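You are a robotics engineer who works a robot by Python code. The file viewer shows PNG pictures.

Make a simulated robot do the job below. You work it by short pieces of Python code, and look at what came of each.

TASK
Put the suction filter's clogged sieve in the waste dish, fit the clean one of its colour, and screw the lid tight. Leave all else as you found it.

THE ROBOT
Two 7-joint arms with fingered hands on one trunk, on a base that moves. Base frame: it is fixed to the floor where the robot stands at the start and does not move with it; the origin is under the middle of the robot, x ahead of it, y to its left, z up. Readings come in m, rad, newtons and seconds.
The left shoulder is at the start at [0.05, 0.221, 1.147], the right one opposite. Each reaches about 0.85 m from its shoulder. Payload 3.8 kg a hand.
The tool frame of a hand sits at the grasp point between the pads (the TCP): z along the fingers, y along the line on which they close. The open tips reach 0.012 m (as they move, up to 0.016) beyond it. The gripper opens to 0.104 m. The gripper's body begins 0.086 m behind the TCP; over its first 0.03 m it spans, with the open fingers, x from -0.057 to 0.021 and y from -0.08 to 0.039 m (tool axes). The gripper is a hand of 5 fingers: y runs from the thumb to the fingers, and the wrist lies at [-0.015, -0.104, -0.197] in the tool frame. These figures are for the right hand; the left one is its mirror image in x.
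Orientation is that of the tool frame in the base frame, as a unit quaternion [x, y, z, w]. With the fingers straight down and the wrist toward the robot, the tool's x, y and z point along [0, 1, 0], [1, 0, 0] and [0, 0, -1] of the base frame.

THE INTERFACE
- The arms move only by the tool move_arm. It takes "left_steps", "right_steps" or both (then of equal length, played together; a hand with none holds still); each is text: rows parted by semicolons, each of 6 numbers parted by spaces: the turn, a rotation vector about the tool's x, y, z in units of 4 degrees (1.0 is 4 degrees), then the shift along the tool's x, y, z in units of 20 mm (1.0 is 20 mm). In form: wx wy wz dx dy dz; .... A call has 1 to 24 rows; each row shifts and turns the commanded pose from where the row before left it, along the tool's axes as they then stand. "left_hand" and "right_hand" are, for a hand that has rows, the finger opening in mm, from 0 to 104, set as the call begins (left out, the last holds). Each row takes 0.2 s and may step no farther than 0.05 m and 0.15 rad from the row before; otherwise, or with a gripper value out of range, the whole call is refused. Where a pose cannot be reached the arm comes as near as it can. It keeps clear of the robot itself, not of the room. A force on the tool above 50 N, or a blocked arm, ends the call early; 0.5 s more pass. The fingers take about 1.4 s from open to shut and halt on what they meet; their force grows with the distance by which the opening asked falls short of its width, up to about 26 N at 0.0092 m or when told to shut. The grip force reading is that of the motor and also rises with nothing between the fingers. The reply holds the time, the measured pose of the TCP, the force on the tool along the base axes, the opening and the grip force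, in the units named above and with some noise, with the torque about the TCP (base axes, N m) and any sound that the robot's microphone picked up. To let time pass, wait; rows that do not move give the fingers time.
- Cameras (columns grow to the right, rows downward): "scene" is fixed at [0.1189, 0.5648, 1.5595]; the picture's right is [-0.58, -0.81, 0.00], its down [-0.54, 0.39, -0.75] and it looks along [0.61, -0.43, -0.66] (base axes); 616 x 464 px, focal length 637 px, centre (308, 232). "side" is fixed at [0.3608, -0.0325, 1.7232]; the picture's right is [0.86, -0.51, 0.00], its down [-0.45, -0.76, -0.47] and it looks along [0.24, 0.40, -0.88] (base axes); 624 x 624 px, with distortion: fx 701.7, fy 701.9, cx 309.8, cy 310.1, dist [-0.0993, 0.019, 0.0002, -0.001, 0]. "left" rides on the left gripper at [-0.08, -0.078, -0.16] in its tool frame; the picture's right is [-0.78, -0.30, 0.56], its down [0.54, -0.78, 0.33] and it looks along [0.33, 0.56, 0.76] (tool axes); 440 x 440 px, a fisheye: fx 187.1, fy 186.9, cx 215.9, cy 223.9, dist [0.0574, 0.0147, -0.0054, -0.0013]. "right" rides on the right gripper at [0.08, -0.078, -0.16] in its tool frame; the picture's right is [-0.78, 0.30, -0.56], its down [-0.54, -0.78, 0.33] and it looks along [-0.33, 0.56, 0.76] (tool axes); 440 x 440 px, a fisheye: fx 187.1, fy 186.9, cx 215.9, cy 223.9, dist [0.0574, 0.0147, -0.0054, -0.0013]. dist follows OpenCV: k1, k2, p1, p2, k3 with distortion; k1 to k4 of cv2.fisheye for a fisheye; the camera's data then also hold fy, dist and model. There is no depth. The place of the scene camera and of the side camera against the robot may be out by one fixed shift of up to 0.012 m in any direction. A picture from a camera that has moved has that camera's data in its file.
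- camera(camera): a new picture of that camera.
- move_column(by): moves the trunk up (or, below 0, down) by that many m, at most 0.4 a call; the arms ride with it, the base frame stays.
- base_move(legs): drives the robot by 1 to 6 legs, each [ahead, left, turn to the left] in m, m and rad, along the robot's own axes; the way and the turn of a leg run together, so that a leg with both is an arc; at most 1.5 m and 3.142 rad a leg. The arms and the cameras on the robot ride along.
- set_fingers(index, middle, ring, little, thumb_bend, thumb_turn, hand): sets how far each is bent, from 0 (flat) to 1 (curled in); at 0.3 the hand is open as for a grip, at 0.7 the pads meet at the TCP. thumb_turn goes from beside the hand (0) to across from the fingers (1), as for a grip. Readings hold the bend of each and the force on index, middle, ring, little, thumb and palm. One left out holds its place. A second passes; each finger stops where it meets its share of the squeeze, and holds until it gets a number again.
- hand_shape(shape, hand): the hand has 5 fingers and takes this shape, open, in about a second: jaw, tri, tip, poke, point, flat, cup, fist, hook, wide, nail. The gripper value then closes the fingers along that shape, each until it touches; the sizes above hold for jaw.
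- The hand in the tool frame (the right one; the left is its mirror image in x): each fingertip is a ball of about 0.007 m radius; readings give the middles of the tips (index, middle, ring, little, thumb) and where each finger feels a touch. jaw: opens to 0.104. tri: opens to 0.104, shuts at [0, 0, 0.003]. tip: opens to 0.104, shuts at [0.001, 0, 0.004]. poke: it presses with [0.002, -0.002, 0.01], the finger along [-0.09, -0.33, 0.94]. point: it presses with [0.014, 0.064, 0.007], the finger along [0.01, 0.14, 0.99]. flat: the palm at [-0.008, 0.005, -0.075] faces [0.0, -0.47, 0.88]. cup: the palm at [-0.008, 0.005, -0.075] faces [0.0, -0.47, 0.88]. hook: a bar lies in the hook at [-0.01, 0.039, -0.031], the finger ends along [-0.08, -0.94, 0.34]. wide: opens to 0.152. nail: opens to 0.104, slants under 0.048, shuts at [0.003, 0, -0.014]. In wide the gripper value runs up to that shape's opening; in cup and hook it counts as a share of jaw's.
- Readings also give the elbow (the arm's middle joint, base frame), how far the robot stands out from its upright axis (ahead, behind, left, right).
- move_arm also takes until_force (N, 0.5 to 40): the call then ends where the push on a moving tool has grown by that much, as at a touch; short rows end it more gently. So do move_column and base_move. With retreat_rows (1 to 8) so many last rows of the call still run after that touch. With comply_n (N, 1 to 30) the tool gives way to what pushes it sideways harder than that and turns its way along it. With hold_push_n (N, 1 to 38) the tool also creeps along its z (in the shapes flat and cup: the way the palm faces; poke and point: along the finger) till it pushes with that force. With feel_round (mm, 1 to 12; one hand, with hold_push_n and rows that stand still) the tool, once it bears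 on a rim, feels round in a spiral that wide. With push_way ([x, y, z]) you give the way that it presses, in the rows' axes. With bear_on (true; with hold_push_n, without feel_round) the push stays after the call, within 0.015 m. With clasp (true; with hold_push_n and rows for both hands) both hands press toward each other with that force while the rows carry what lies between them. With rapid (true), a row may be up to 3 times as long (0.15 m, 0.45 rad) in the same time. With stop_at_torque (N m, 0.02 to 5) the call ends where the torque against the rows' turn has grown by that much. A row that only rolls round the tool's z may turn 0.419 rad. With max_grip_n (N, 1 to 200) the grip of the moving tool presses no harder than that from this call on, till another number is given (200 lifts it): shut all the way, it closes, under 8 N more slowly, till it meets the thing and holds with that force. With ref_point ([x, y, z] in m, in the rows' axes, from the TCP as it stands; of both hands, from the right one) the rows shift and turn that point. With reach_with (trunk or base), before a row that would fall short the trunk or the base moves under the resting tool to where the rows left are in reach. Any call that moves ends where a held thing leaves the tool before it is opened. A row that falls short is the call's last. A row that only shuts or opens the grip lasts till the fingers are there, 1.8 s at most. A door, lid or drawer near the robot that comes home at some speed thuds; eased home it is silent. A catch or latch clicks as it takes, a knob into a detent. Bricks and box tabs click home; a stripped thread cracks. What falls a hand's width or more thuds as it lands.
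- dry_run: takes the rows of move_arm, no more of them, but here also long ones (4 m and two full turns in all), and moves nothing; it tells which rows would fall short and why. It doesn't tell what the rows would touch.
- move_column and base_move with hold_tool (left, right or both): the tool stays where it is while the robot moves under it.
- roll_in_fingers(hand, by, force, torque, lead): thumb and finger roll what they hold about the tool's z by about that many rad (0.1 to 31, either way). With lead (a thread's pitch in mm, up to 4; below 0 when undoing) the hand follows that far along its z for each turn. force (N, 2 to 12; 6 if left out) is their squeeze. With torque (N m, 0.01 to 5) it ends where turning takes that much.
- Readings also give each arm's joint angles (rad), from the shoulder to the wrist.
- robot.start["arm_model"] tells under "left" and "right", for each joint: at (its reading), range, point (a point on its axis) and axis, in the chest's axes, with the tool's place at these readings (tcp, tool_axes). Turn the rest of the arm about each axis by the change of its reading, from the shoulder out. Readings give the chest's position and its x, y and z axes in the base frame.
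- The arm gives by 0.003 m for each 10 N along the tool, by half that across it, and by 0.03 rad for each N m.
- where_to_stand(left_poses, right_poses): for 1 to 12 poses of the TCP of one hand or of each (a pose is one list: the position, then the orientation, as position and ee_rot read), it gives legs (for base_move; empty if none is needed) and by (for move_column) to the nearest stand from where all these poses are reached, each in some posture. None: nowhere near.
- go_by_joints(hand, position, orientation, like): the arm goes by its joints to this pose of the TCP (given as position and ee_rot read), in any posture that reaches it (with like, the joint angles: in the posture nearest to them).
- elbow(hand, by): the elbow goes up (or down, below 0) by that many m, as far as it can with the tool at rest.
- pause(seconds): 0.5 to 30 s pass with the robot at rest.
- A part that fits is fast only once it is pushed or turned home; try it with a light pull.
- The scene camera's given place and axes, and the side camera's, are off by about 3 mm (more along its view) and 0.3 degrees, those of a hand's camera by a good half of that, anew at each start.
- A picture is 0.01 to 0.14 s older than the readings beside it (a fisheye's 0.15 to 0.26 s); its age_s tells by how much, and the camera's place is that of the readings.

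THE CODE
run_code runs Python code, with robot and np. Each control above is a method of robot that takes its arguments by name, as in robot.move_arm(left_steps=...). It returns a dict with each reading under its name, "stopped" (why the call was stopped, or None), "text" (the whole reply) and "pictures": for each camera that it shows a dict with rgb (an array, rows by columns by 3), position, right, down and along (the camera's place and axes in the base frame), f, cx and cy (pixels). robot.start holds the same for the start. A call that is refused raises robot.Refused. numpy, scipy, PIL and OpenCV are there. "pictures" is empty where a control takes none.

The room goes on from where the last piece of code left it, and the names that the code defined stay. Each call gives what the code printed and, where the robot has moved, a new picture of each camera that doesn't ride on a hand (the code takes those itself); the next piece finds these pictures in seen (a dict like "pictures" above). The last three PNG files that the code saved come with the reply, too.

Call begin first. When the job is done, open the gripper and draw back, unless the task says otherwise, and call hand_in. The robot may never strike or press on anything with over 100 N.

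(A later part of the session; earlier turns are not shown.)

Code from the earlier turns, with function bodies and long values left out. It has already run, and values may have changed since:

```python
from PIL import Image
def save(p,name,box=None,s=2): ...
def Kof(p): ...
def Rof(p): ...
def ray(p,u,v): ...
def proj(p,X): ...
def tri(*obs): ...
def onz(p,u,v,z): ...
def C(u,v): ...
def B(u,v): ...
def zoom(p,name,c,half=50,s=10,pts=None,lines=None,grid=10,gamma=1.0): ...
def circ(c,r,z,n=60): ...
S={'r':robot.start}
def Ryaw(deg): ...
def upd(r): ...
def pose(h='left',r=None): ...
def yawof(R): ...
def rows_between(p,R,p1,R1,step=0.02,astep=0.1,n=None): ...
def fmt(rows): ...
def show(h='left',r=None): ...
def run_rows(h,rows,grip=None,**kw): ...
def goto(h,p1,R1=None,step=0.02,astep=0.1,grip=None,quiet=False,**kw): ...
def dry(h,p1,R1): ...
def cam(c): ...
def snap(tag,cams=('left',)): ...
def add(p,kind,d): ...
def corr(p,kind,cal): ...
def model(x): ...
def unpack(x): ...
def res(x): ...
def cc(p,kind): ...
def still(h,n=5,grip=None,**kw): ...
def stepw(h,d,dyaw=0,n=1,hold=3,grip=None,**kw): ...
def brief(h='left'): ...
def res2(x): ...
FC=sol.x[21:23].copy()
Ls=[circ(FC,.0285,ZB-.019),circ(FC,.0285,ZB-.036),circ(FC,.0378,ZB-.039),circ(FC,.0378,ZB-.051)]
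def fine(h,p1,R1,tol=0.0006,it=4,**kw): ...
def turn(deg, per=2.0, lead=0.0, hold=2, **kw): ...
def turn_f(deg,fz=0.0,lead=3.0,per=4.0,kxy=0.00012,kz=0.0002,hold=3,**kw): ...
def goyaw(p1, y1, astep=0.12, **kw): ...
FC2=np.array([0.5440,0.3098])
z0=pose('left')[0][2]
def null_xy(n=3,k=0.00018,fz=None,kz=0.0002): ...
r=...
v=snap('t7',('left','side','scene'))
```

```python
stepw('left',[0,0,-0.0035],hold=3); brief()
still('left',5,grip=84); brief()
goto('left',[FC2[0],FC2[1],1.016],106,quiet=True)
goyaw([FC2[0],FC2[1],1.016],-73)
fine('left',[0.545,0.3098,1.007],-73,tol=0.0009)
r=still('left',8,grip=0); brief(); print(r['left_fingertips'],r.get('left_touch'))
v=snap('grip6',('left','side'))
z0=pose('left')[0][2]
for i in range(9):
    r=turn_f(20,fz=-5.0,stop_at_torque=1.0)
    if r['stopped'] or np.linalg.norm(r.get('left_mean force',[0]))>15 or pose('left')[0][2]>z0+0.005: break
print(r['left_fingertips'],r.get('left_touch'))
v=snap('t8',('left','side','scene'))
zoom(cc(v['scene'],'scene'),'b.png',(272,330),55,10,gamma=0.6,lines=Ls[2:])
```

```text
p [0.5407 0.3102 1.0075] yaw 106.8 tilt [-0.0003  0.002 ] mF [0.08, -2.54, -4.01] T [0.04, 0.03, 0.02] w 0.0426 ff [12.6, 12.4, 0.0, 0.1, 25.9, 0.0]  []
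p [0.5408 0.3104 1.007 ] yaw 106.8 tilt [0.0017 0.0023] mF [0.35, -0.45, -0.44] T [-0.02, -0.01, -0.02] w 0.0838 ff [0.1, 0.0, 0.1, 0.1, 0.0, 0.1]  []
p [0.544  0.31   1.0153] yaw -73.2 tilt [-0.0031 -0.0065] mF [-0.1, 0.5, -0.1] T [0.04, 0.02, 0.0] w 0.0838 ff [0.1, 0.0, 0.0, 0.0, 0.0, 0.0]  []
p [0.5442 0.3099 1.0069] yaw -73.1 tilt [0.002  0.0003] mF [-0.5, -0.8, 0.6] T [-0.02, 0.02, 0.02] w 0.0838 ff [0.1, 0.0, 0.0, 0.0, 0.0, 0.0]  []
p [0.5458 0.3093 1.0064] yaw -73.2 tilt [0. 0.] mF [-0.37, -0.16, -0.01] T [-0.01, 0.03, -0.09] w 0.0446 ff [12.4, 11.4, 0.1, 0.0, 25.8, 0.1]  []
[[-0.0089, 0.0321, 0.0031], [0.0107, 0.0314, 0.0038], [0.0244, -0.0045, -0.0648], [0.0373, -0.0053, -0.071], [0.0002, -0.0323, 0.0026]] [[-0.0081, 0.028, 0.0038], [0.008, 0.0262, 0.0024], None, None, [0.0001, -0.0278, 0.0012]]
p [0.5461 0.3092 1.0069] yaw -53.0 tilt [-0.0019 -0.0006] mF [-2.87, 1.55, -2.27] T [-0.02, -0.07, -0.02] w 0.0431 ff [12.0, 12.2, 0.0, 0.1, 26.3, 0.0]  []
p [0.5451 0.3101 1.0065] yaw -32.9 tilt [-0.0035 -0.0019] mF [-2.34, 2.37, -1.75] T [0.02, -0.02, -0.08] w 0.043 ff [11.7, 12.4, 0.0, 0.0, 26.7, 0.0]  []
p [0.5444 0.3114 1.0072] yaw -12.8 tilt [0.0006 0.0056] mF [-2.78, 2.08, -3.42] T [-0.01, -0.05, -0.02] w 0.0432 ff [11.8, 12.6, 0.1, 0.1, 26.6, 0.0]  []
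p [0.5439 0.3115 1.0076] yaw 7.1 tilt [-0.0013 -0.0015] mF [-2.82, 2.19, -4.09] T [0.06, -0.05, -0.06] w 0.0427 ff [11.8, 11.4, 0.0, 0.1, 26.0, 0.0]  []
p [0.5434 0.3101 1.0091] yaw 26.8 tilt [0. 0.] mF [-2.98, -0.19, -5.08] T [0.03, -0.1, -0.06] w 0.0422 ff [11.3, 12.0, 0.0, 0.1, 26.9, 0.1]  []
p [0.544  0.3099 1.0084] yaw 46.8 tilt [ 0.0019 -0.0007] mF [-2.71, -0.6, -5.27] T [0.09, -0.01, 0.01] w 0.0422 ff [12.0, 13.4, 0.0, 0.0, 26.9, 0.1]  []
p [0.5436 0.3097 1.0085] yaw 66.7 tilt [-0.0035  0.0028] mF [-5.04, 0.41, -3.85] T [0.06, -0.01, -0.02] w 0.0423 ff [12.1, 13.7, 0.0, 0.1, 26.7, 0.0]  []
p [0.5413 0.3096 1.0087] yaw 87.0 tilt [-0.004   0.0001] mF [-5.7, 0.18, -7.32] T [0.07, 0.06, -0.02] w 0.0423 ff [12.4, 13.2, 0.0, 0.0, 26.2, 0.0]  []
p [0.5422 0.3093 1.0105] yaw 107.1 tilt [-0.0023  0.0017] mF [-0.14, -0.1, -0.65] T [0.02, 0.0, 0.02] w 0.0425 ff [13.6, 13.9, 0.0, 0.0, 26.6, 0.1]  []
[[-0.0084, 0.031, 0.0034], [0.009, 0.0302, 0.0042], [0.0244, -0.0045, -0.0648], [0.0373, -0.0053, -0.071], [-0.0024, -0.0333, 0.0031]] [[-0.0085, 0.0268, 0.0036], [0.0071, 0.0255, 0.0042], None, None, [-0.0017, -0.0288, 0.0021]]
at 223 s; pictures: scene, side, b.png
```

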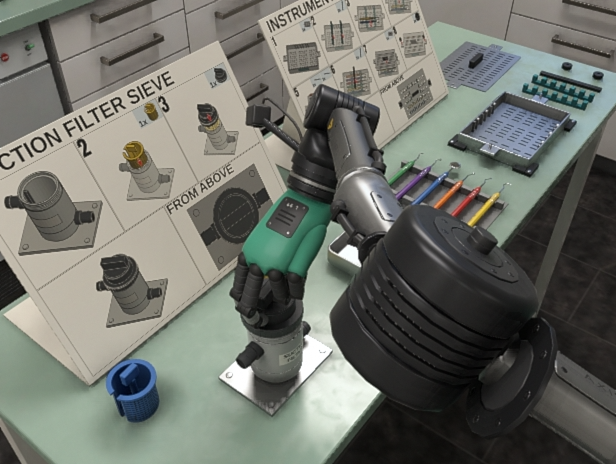

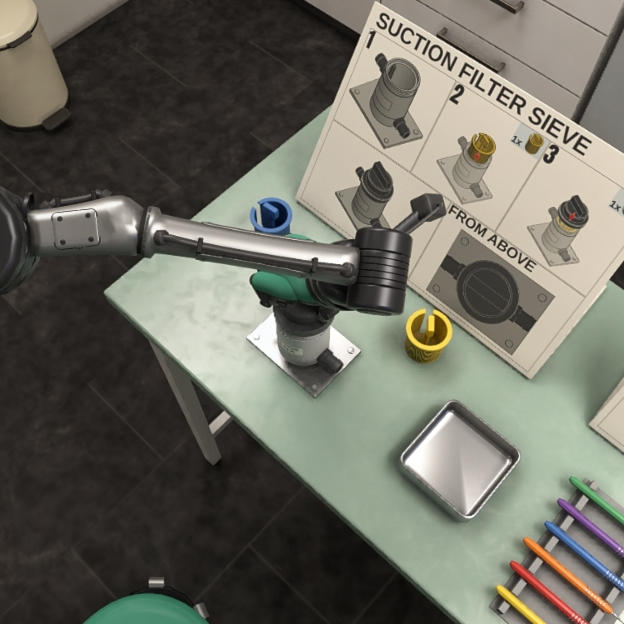

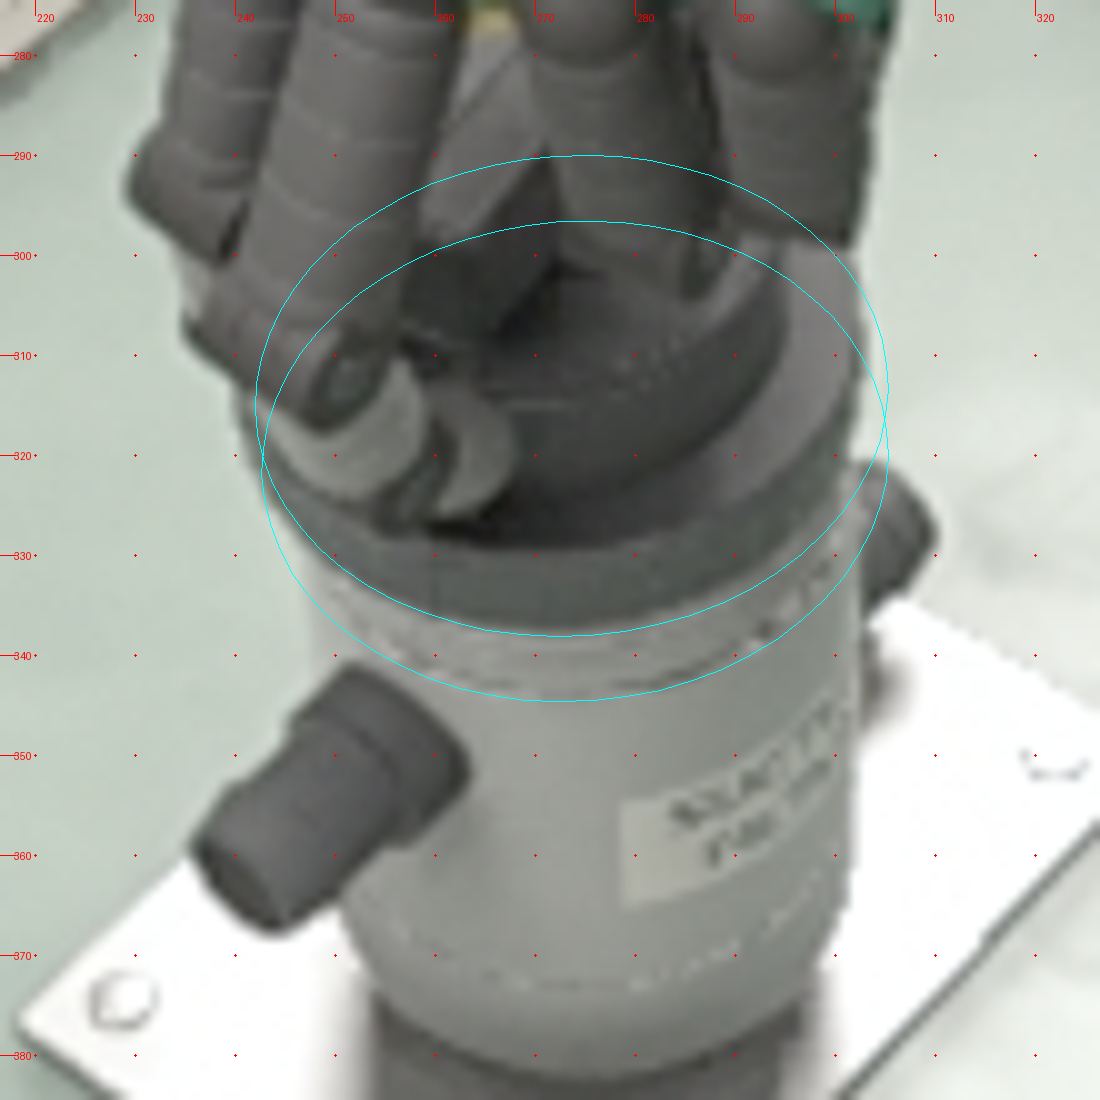

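```python
p,R=pose('left')
r=goto('left',p+[0,0,0.03],R,step=0.004,until_force=4,quiet=True); brief()
if not r['stopped']:
    r=goto('left',p+[0,0,0.06],R,step=0.01,quiet=True); brief()
    v=snap('lifted',('left','side','scene'))
    LID=np.array([0.455,0.445])
    goyaw([0.53,0.33,1.07],0)
    dry('left',[LID[0],LID[1],0.912],-20)
    dry('left',[LID[0],LID[1],0.912],-60)
    goyaw([LID[0],LID[1],1.04],-20); upd(robot.pause(seconds=0.5))
    v=snap('overlidspot',('left','side','scene'))
    zoom(cc(v['side'],'side'),'a.png',(303,330),45,12,gamma=0.8)
    zoom(cc(v['scene'],'scene'),'b.png',(272,330),45,12,gamma=0.8)
    save(v['left'],'c.png',None,2.5)
```

```text
p [0.5435 0.3099 1.0418] yaw 107.2 tilt [-0.002  -0.0003] mF [0.2, -0.6, -0.5] T [0.0, 0.0, 0.03] w 0.0425 ff [13.5, 14.2, 0.0, 0.0, 26.6, 0.0]  []
p [0.5401 0.3098 1.0689] yaw 107.2 tilt [-0.002  -0.0003] mF [0.1, -0.1, -0.3] T [0.02, 0.01, -0.01] w 0.0425 ff [13.7, 13.6, 0.1, 0.1, 26.6, 0.0]  []
p [0.5316 0.3307 1.071 ] yaw -0.2 tilt [0.0057 0.0028] mF [0.1, -0.2, -0.6] T [-0.01, 0.01, -0.03] w 0.0425 ff [13.8, 13.6, 0.1, 0.1, 26.5, 0.0]  []
every row is in reach
left fingertips at the last pose, as now bent (base frame): [[0.48, 0.425, 0.909], [0.485, 0.442, 0.909], [0.458, 0.469, 0.978], [0.462, 0.481, 0.984], [0.423, 0.455, 0.91]]
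every row is in reach
left fingertips at the last pose, as now bent (base frame): [[0.461, 0.413, 0.909], [0.476, 0.422, 0.909], [0.473, 0.461, 0.978], [0.484, 0.467, 0.984], [0.437, 0.473, 0.91]]
p [0.4559 0.4419 1.0392] yaw -20.0 tilt [-0.0033 -0.0023] mF [0.3, -0.7, -1.1] T [0.02, -0.03, 0.0] w 0.0427 ff [12.6, 14.8, 0.0, 0.0, 25.7, 0.1]  []
at 232 s; pictures: scene, side, a.png, b.png, c.png
```

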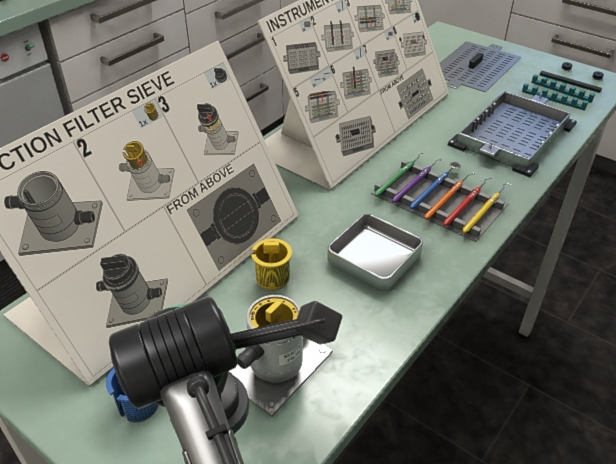

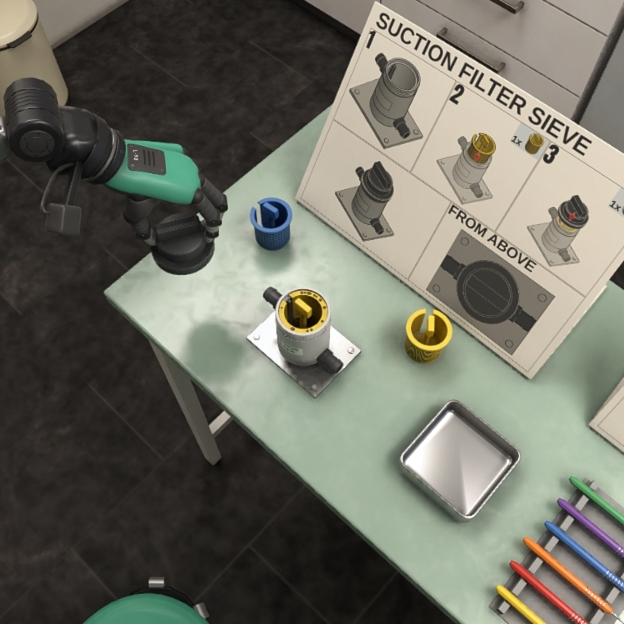

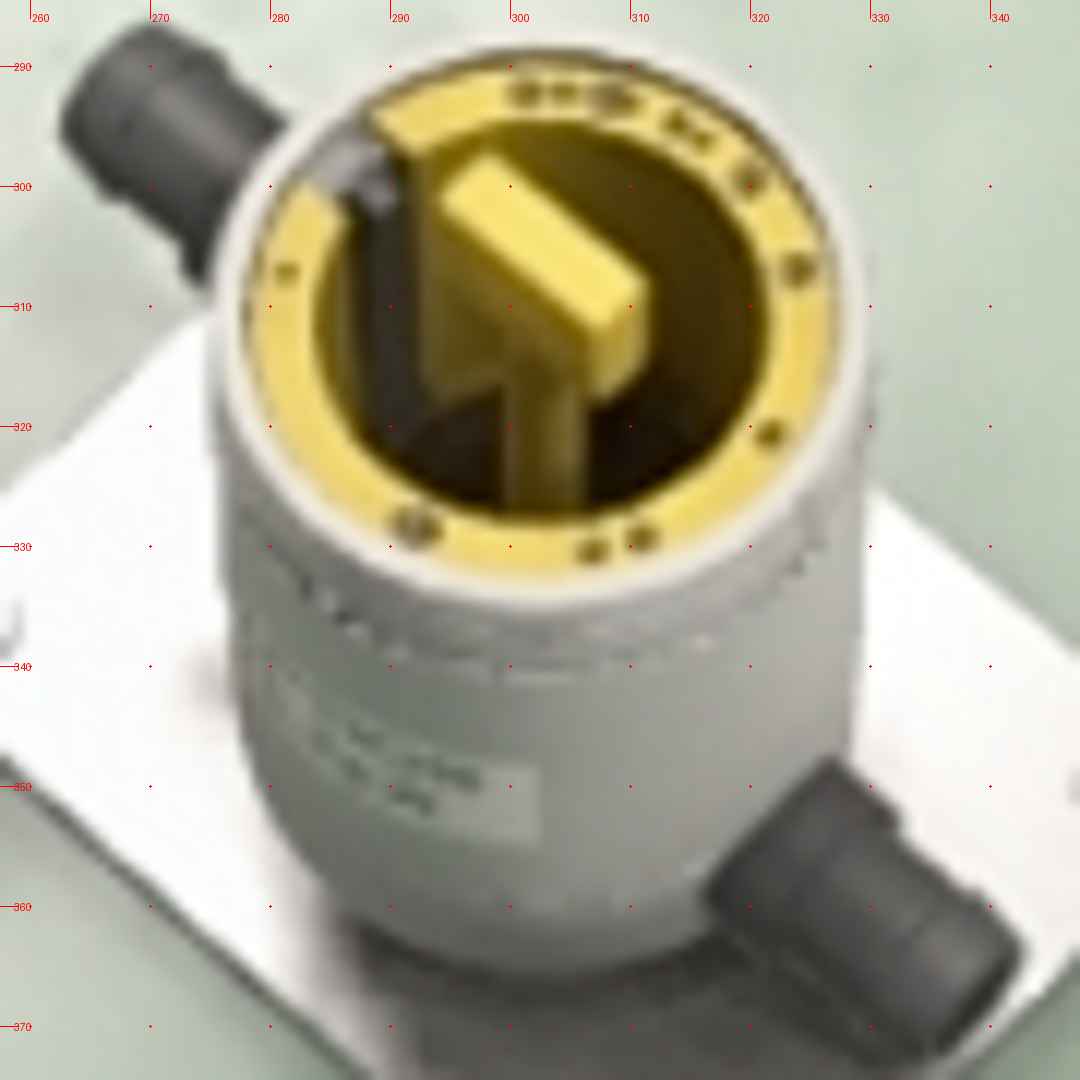

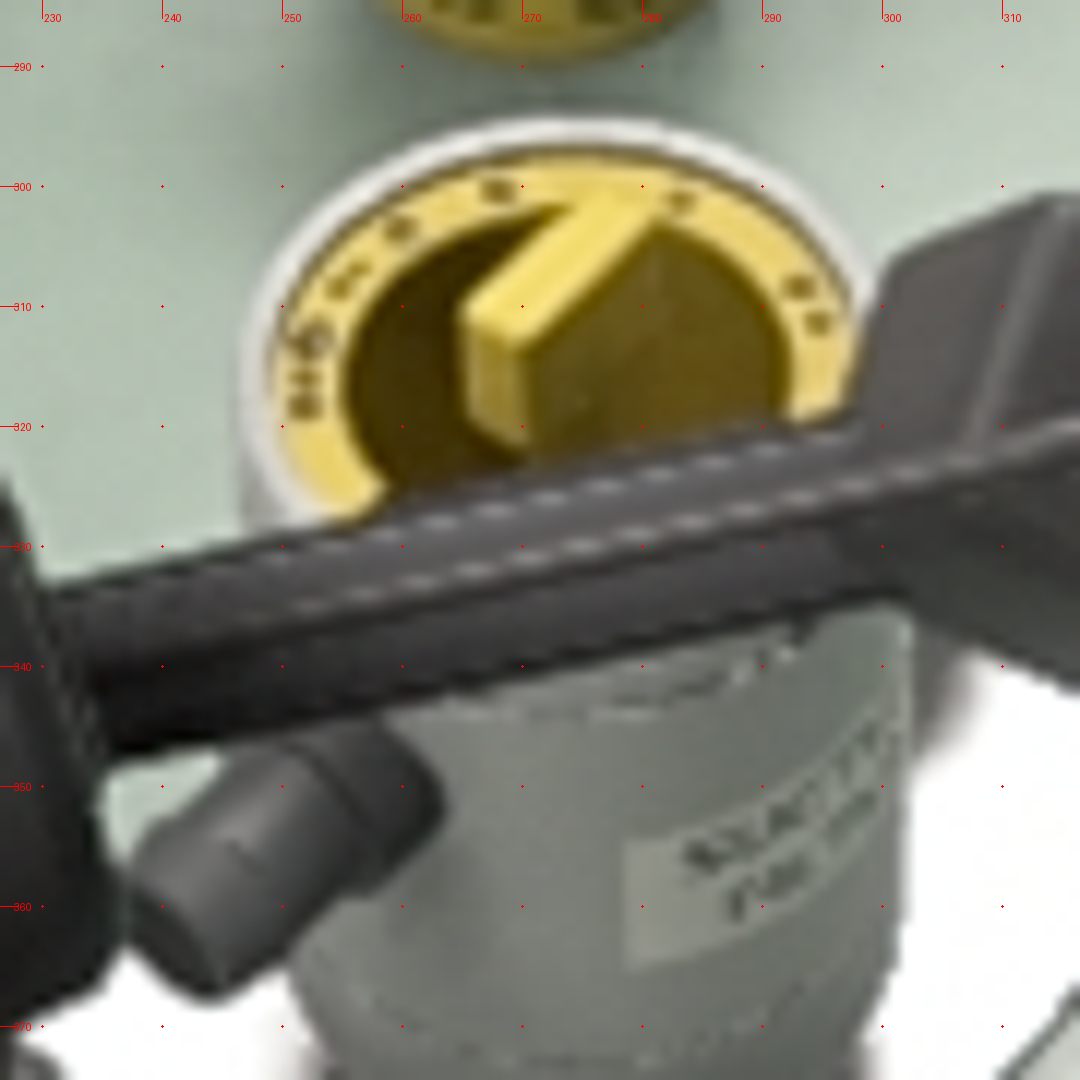

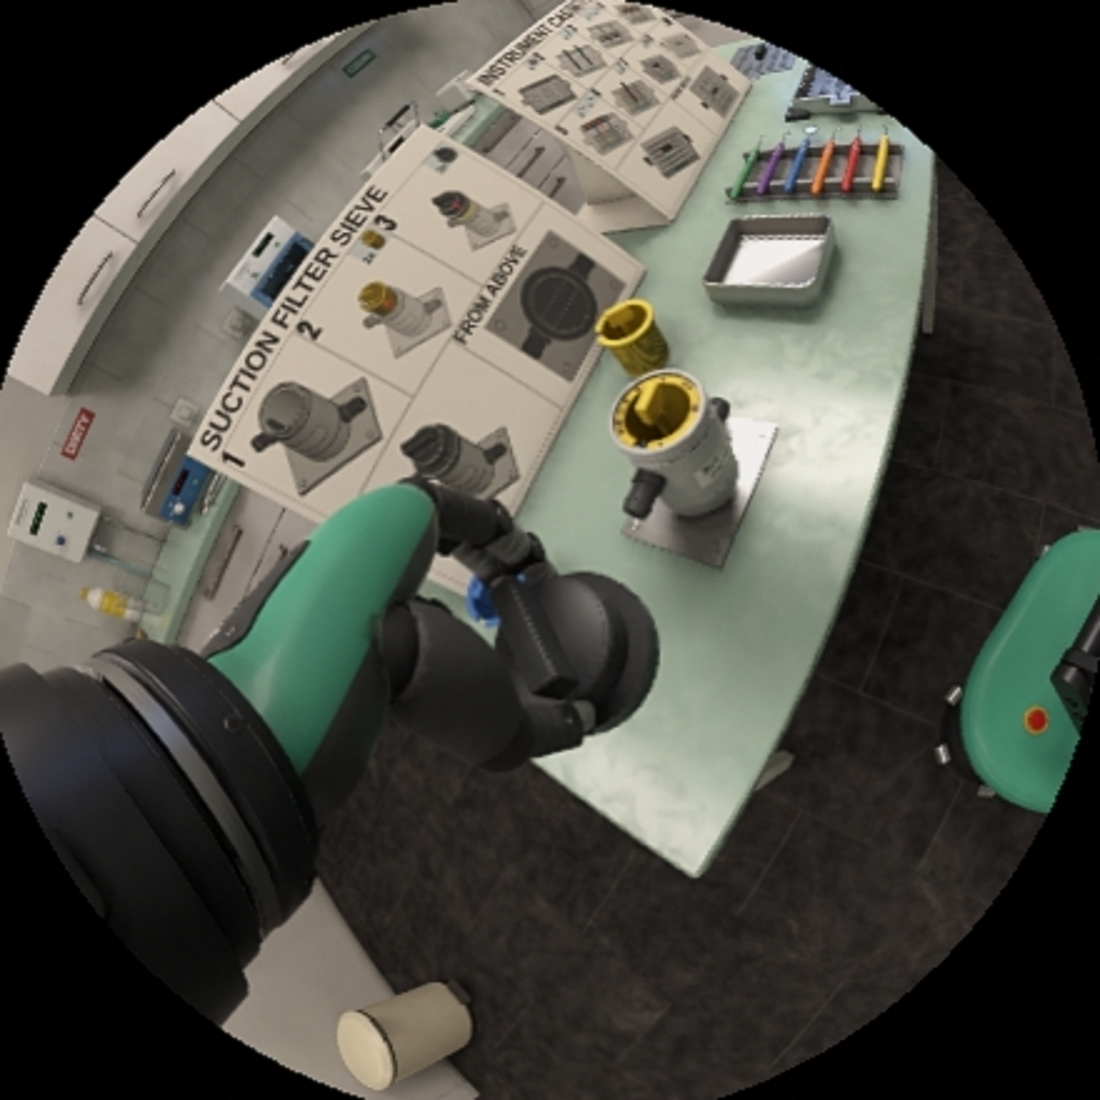

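```python
goto('left',[LID[0],LID[1],0.93],-20,step=0.012,quiet=True); brief(); print(S['r']['left_elbow'])
fine('left',[LID[0],LID[1],0.921],-20,tol=0.0012,it=2)
for i in range(16):
    r=stepw('left',[0,0,-0.001],hold=3); brief()
    if r['left_mean force'][2]>0.8: break
LIDPOSE=pose('left')
```

```text
p [0.4517 0.4471 0.9326] yaw -20.0 tilt [-0.0007  0.0044] mF [0.1, -1.1, -1.0] T [-0.01, 0.0, 0.0] w 0.0427 ff [12.6, 14.8, 0.1, 0.1, 25.7, 0.0]  []
[0.0323, 0.5098, 1.1027]
p [0.4543 0.444  0.9203] yaw -20.2 tilt [ 0.0023 -0.0033] mF [-0.1, 0.3, -0.7] T [0.01, -0.01, 0.02] w 0.0427 ff [12.6, 14.8, 0.0, 0.0, 25.7, 0.0]  []
p [0.454  0.4458 0.9197] yaw -20.2 tilt [ 0.0023 -0.0033] mF [-0.48, 0.11, -0.75] T [0.0, -0.03, -0.04] w 0.0427 ff [12.6, 14.8, 0.0, 0.0, 25.7, 0.0]  []
p [0.4537 0.446  0.9182] yaw -20.2 tilt [ 0.0023 -0.0033] mF [-0.06, 0.27, -0.54] T [0.02, 0.0, 0.01] w 0.0427 ff [12.6, 14.8, 0.0, 0.0, 25.8, 0.0]  []
p [0.4537 0.4446 0.9182] yaw -20.2 tilt [ 0.0023 -0.0033] mF [-0.06, -0.07, -0.72] T [0.0, -0.02, -0.03] w 0.0423 ff [12.8, 14.2, 0.0, 0.0, 26.3, 0.0]  []
p [0.4552 0.4453 0.9169] yaw -20.2 tilt [ 0.0023 -0.0033] mF [0.06, 0.2, -0.85] T [0.03, 0.01, -0.01] w 0.0422 ff [13.4, 12.5, 0.1, 0.0, 25.5, 0.0]  []
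p [0.4554 0.4461 0.9171] yaw -20.2 tilt [ 0.0023 -0.0033] mF [0.04, 0.22, -0.49] T [0.01, -0.02, 0.01] w 0.0423 ff [13.6, 11.5, 0.0, 0.1, 24.6, 0.0]  []
p [0.4536 0.4458 0.9154] yaw -20.2 tilt [ 0.0023 -0.0033] mF [0.25, 0.05, -0.94] T [0.0, 0.04, 0.0] w 0.0427 ff [13.2, 12.3, 0.0, 0.1, 25.2, 0.0]  []
p [0.4533 0.4447 0.9142] yaw -20.2 tilt [ 0.0023 -0.0033] mF [0.13, 0.08, -0.51] T [-0.02, -0.01, -0.02] w 0.0427 ff [13.3, 12.5, 0.1, 0.0, 25.3, 0.0]  []
p [0.4551 0.4452 0.9124] yaw -20.2 tilt [ 0.0023 -0.0033] mF [0.07, -0.3, -0.65] T [0.0, -0.03, -0.02] w 0.0427 ff [12.9, 13.1, 0.0, 0.0, 25.5, 0.0]  []
p [0.455  0.4453 0.913 ] yaw -20.2 tilt [ 0.0023 -0.0033] mF [-0.3, -0.04, -0.72] T [0.03, -0.02, 0.0] w 0.0427 ff [13.0, 13.1, 0.0, 0.0, 25.5, 0.1]  []
p [0.4553 0.4453 0.9117] yaw -20.2 tilt [ 0.0023 -0.0033] mF [-0.04, 0.1, -0.38] T [0.02, -0.01, 0.03] w 0.0427 ff [13.0, 13.1, 0.0, 0.0, 25.5, 0.1]  []
p [0.4549 0.4451 0.9102] yaw -20.2 tilt [ 0.0023 -0.0033] mF [0.24, -0.18, -0.92] T [0.04, 0.01, 0.0] w 0.0427 ff [13.0, 13.1, 0.1, 0.0, 25.4, 0.0]  []
p [0.4551 0.4451 0.9098] yaw -20.1 tilt [ 0.0034 -0.0049] mF [-0.4, 0.34, 1.89] T [-0.01, -0.08, 0.03] w 0.0427 ff [13.0, 13.0, 0.1, 0.1, 25.8, 0.0]  []
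at 247 s; pictures: scene, side
```

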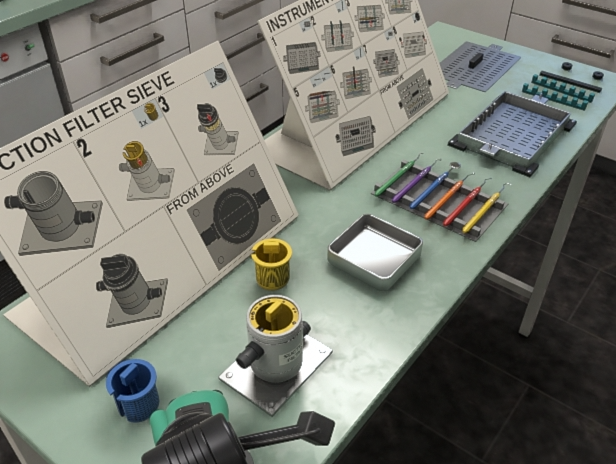

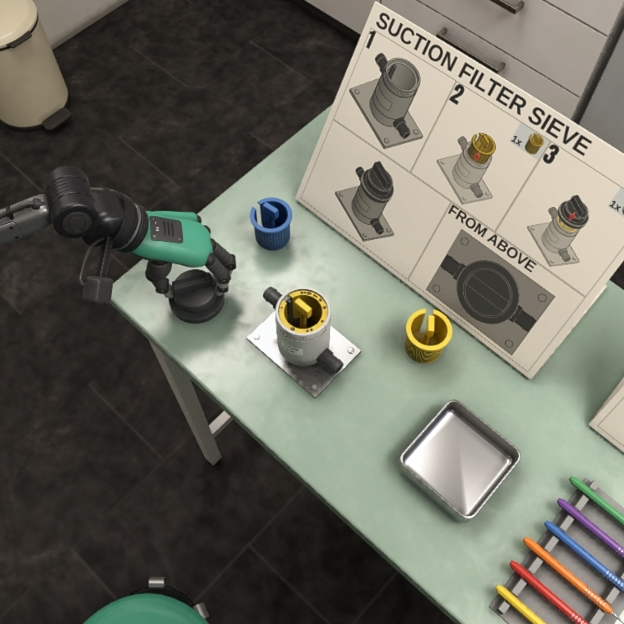

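```python
still('left',6,grip=84); brief()
p,R=pose('left'); goto('left',p+[0,0,0.04],R,step=0.008,quiet=True); goto('left',p+[0,0,0.09],R,step=0.015,quiet=True); brief()
upd(robot.pause(seconds=0.5))
def avg(c,n=4):
    ps=[cam(c) for i in range(n)]; q=dict(ps[-1]); q['rgb']=np.mean([x['rgb'].astype(float) for x in ps],0).astype(np.uint8); return cc(q,c)
A={c:avg(c) for c in ('side','scene','left')}
def multi(name,items,half=30,s=9,gamma=1.0,**kw):
    ims=[zoom(p,None,proj(p,c)[0] if len(c)==3 else c,half,s,gamma=gamma,**kw) for p,c in items]
    n=len(ims); cols=2 if n>1 else 1; w=ims[0].width
    im=Image.new('RGB',(w*cols,w*((n+cols-1)//cols)))
    for i,x in enumerate(ims): im.paste(x,((i%cols)*w,(i//cols)*w))
    im.save(name)
multi('a.png',[(A['side'],[FC[0],FC[1],.985]),(A['scene'],[FC[0],FC[1],.985])],half=32,s=12)
multi('b.png',[(A['side'],[.68,.227,.93]),(A['scene'],[.68,.227,.93])],half=32,s=12)
```

```text
p [0.4553 0.4448 0.9093] yaw -20.2 tilt [ 0.0011 -0.0016] mF [0.16, 0.14, 0.45] T [0.05, 0.01, 0.02] w 0.0853 ff [0.0, 0.1, 0.0, 0.0, 0.0, 0.0]  []
p [0.4547 0.4439 0.9993] yaw -20.2 tilt [ 0.0011 -0.0016] mF [-0.2, 0.0, -0.1] T [0.02, 0.01, -0.03] w 0.0853 ff [0.1, 0.0, 0.1, 0.1, 0.0, 0.0]  []
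at 253 s; pictures: scene, side, a.png, b.png
```

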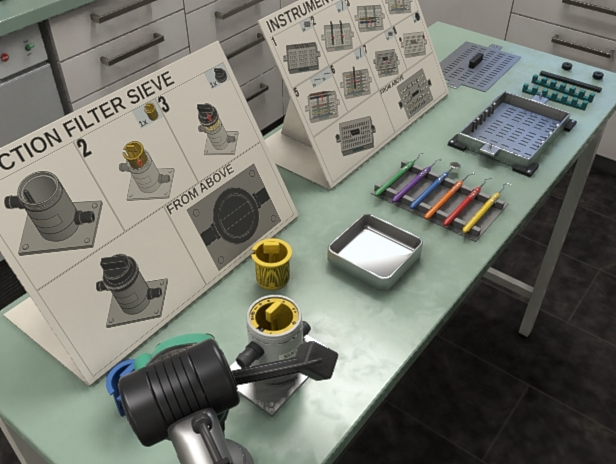

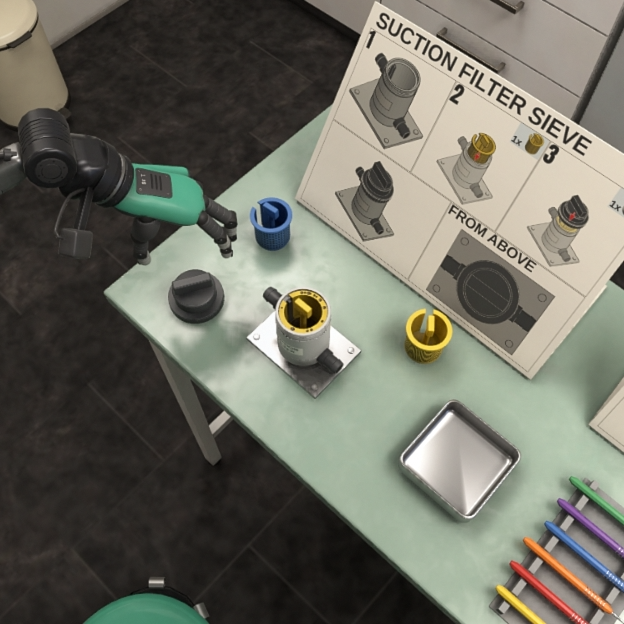

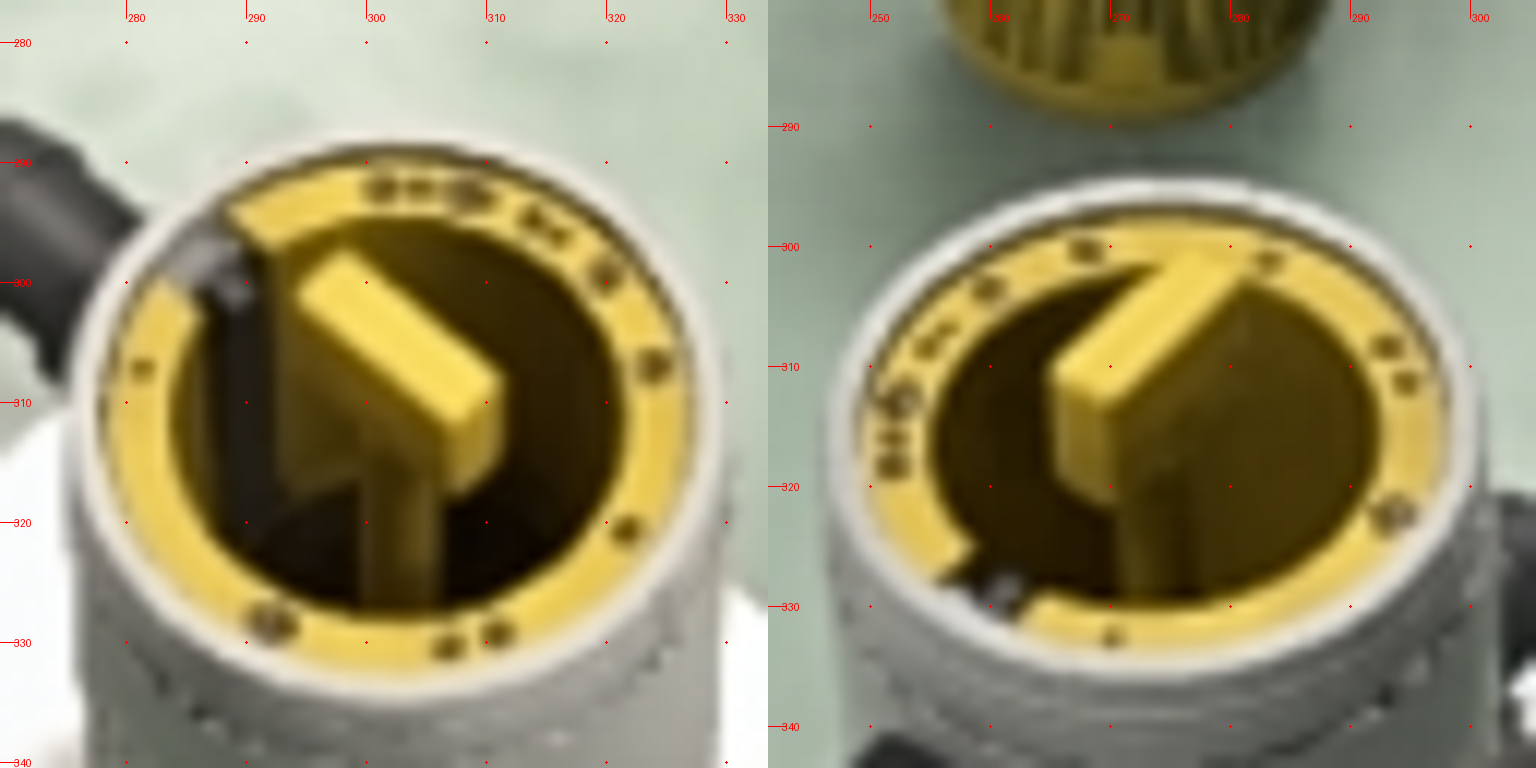

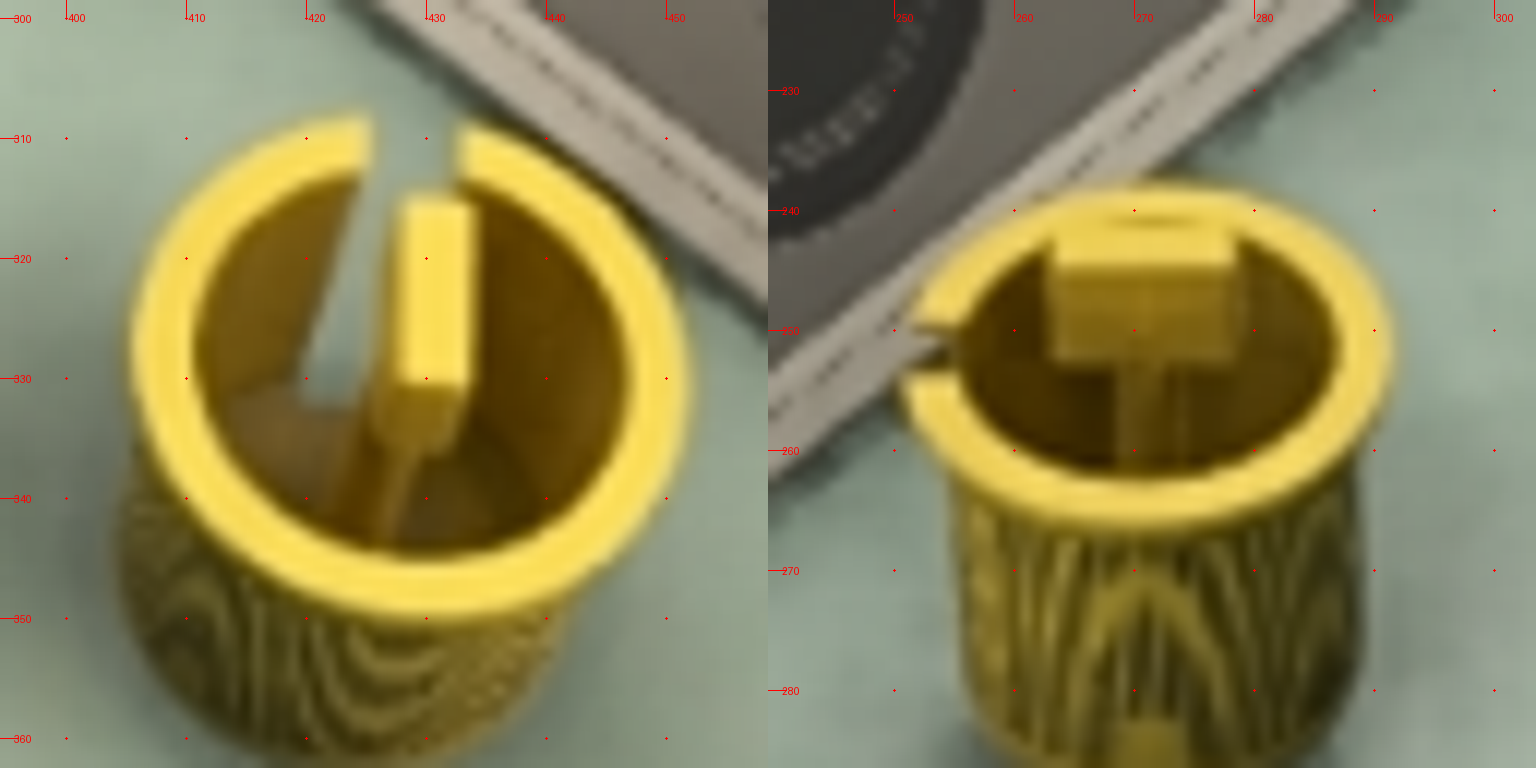

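```python
s1,s2=A['side'],A['scene']
def T(a,b,n=''):
    X,e=tri((s1,*a),(s2,*b)); print(n,X,e[0].round(4)); return X
print('old')
o1=T((298.2,297),(264.7,310.3),'tab FL'); o2=T((294,301),(269.7,313.5),'tab NL'); o3=T((307.5,312.3),(281.3,302.8),'tab NR'); o4=T((311.5,308),(276.5,299.8),'tab FR')
print((o1+o2+o3+o4)/4, np.degrees(np.arctan2(*(o1+o2-o3-o4)[1::-1])))
print('tab bottom NL',onz(s2,270,321.7,.98), 'rimspots'); T((292,328.5),(293.4,322.3)); T((301.2,292.2),(251.8,318.3)); T((321.6,320.7),(283.2,301.2)); T((323.9,307),(268,300.3))
T((292.3,297.5),(259,325),'slot far in'); T((286.5,302.6),(264,329),'slot near in'); T((289,300.5),(261.7,328.5),'rib')
print('new')
n1=T((427.8,314.7),(263.2,244.7),'tab'); n2=T((434.2,315),(263.4,241.3),'tab'); n3=T((433.8,330.6),(278.3,241),'tab'); n4=T((427.6,330.3),(278.4,244.5),'tab')
print((n1+n2+n3+n4)/4, np.degrees(np.arctan2(*(n1+n2-n3-n4)[1::-1])))
a=T((425.5,308),(250.7,253.5),'slot L out'); b=T((432.7,308.4),(251.7,249.6),'slot R out'); c=T((425,313),(255.4,253.3),'slot L in'); d=T((432.6,313.4),(255.5,249.5),'slot R in')
T((425.3,335.8),(278.3,252.6),'tab bottom')
def rimpts(p,pts,z): return np.array([onz(p,u,v,z) for u,v in pts])
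def fitc(P):
    A_=np.c_[2*P[:,:2],np.ones(len(P))]; x=np.linalg.lstsq(A_,(P[:,:2]**2).sum(1),rcond=None)[0]; return x[:2],np.sqrt(x[2]+x[:2]@x[:2])
for z in (.936,.938,.94):
    print(z,fitc(rimpts(s1,[(405.3,327),(451.9,330),(430,350),(412,313.3),(444,314),(446,344)],z)),fitc(rimpts(s2,[(291.6,251),(271,237.6),(271,266.3),(256,261),(286,261),(256,242.5)],z)))
```

```text
old
tab FL [0.5463 0.3208 0.9955] 0.0
tab NL [0.5392 0.3186 0.9952] 0.0003
tab NR [0.5457 0.2979 0.9945] 0.0001
tab FR [0.5525 0.3002 0.9951] 0.0001
[0.5459 0.3094 0.9951] 107.09379175718452
tab bottom NL [0.5394 0.3185 0.98  ] rimspots
 [0.5232 0.2957 0.9788] 0.0002
 [0.5573 0.3328 0.9787] 0.0
 [0.5588 0.2868 0.9784] 0.0001
 [0.5707 0.3013 0.9786] 0.0
slot far in [0.5438 0.3315 0.979 ] 0.0004
slot near in [0.5349 0.3296 0.9785] 0.0002
rib [0.5388 0.3309 0.977 ] 0.0003
new
tab [0.6843 0.238  0.9523] 0.0004
tab [0.691  0.2336 0.9516] 0.0007
tab [0.6784 0.2162 0.9521] 0.0002
tab [0.6718 0.2203 0.9525] 0.0002
[0.6814 0.227  0.9521] 54.30869337237221
slot L out [0.6946 0.2533 0.9355] 0.0003
slot R out [0.7017 0.2479 0.9352] 0.001
slot L in [0.6901 0.2478 0.936 ] 0.0001
slot R in [0.6986 0.2428 0.9344] 0.0002
tab bottom [0.6717 0.2208 0.9368] 0.0001
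0.936 (array([0.6813, 0.2271]), np.float64(0.029497924657326806)) (array([0.6805, 0.2272]), np.float64(0.029353336648065064))
0.938 (array([0.6805, 0.2264]), np.float64(0.02942340352898504)) (array([0.6787, 0.2283]), np.float64(0.029259764847202486))
0.94 (array([0.6797, 0.2258]), np.float64(0.029348882400647227)) (array([0.6768, 0.2294]), np.float64(0.029166193046324174))
at 253 s; pictures: none, as the robot has not moved
```

```python
goto('left',[0.47,0.42,1.04],-10,quiet=True,grip=22)
goto('left',[0.5453,0.3094,1.035],17,quiet=True)
fine('left',[0.5453,0.3094,1.012],17,tol=0.001,it=3); print(S['r']['left_fingertips'])
upd(robot.pause(seconds=0.5))
v=snap('overold',('left','side','scene'))
def tabbox(c,z,a,L=.022,W=.0075):
    a=np.radians(a); u=np.array([np.cos(a),np.sin(a),0]); n=np.array([-u[1],u[0],0]); c=np.array([c[0],c[1],z])
    return np.array([c+u*L/2+n*W/2,c+u*L/2-n*W/2,c-u*L/2-n*W/2,c-u*L/2+n*W/2,c+u*L/2+n*W/2])
Lo=[circ(FC,.0288,.9786),circ(FC,.0225,.9786),tabbox(FC,.995,107)]
zoom(cc(v['left'],'left'),'a.png',(230,260),50,11,gamma=0.7,lines=Lo)
for nm,pts in (('side',[(454.5,399),(521,455),(467,521),(400,460)]),):
    print([onz(s1,u,v_,.91) for u,v_ in pts])
multi('b.png',[(A['side'],(460,460)),(A['scene'],(375,250))],half=70,s=5)
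```

```text
p [0.5475 0.3089 1.0119] yaw 17.2 tilt [-0.004 -0.002] mF [0.5, -0.2, -0.1] T [-0.03, -0.03, 0.02] w 0.0233 ff [0.0, 0.0, 0.0, 0.0, 0.0, 0.0]  []
[[-0.008, 0.0172, 0.0035], [0.0078, 0.018, 0.0037], [0.0248, -0.0066, -0.0548], [0.0363, -0.0084, -0.0622], [0.0, -0.0194, 0.0029]]
[array([0.6643, 0.1391, 0.91  ]), array([0.692 , 0.0392, 0.91  ]), array([0.5899, 0.0094, 0.91  ]), array([0.563 , 0.1093, 0.91  ])]
at 259 s; pictures: scene, side, a.png, b.png
```

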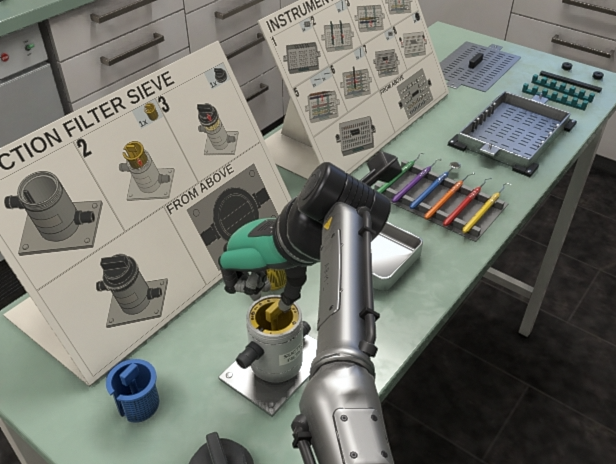

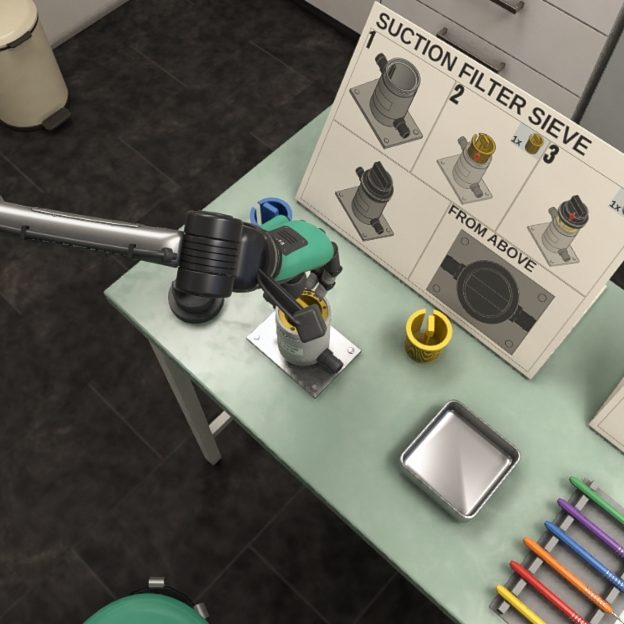

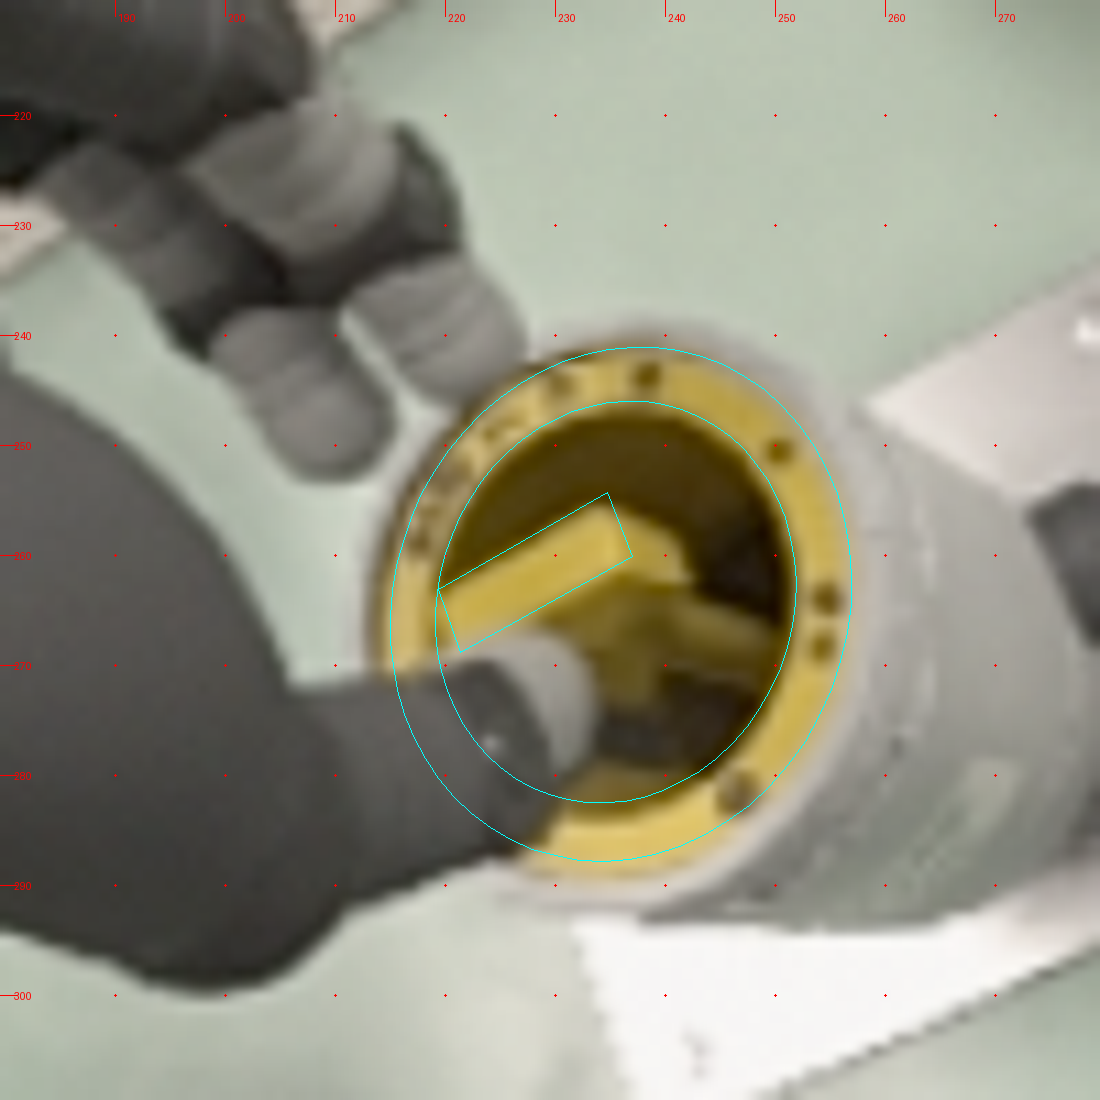

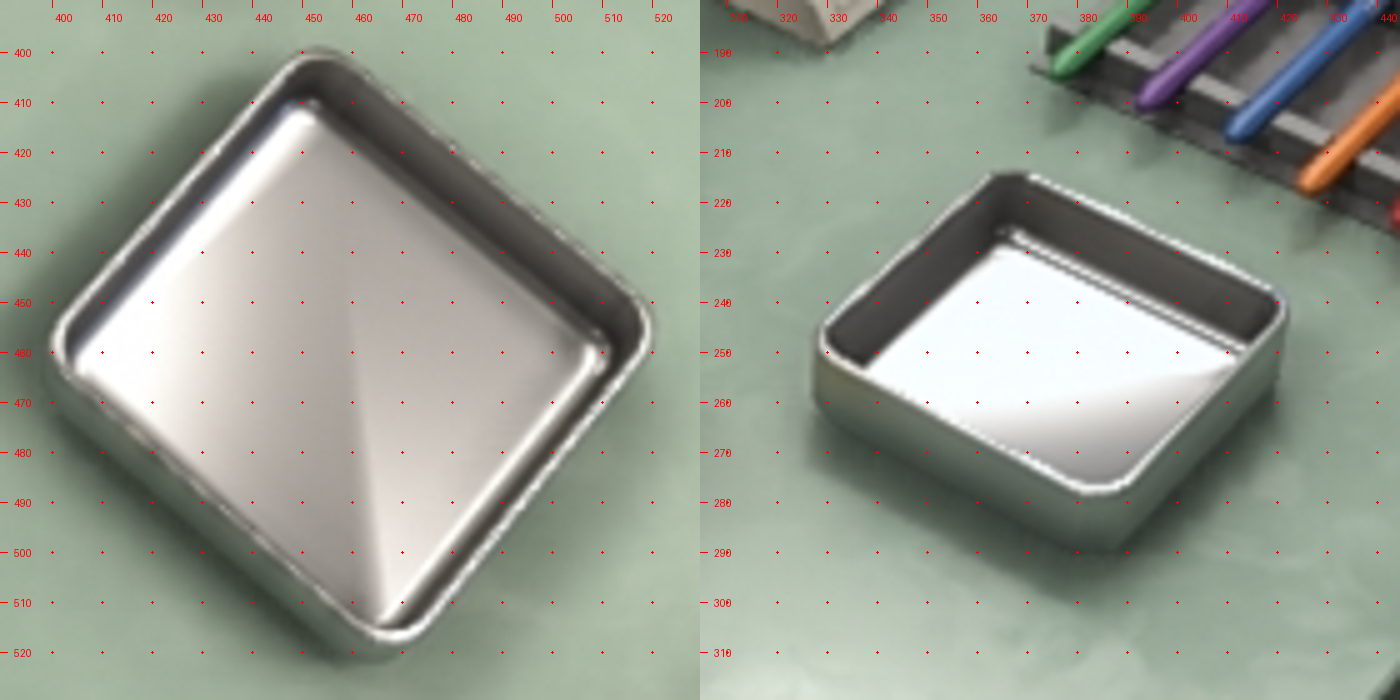

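```python
r=goto('left',[0.5448,0.3095,0.996],17,step=0.004,until_force=4,quiet=True); brief()
fine('left',[0.5448,0.3095,0.9928],17,tol=0.0008,it=4)
r=still('left',7,grip=0,max_grip_n=16); brief(); print(r['left_fingertips'],r.get('left_touch'),r['left_grip_force'])
OLDPOSE=pose('left')
G_old={c:avg(c,3) for c in ('left','side','scene')}
zoom(G_old['left'],'a.png',(225,260),45,12,gamma=0.7,lines=Lo)
```

```text
p [0.5429 0.3094 0.9951] yaw 16.7 tilt [0.0024 0.0032] mF [-0.3, -0.2, 0.9] T [-0.01, 0.0, -0.01] w 0.0233 ff [0.0, 0.0, 0.0, 0.0, 0.0, 0.1]  []
p [0.5448 0.3083 0.9941] yaw 17.2 tilt [0.0012 0.0016] mF [-0.3, 0.0, -0.2] T [0.0, 0.01, -0.02] w 0.0233 ff [0.0, 0.1, 0.1, 0.1, 0.0, 0.0]  []
p [0.545  0.3083 0.9938] yaw 17.2 tilt [0.0024 0.0032] mF [0.27, 0.1, 0.15] T [0.02, -0.01, 0.03] w 0.0034 ff [6.7, 8.1, 0.1, 0.0, 14.8, 0.0]  []
[[-0.0095, 0.0095, 0.0034], [0.0096, 0.0088, 0.004], [0.0255, -0.0072, -0.0631], [0.0358, -0.0071, -0.0696], [-0.0007, -0.0085, 0.0034]] [[-0.0085, 0.0046, 0.0024], [0.009, 0.0047, 0.0037], None, None, [0.0007, -0.0035, 0.0025]] 15.5
at 265 s; pictures: scene, side, a.png
```

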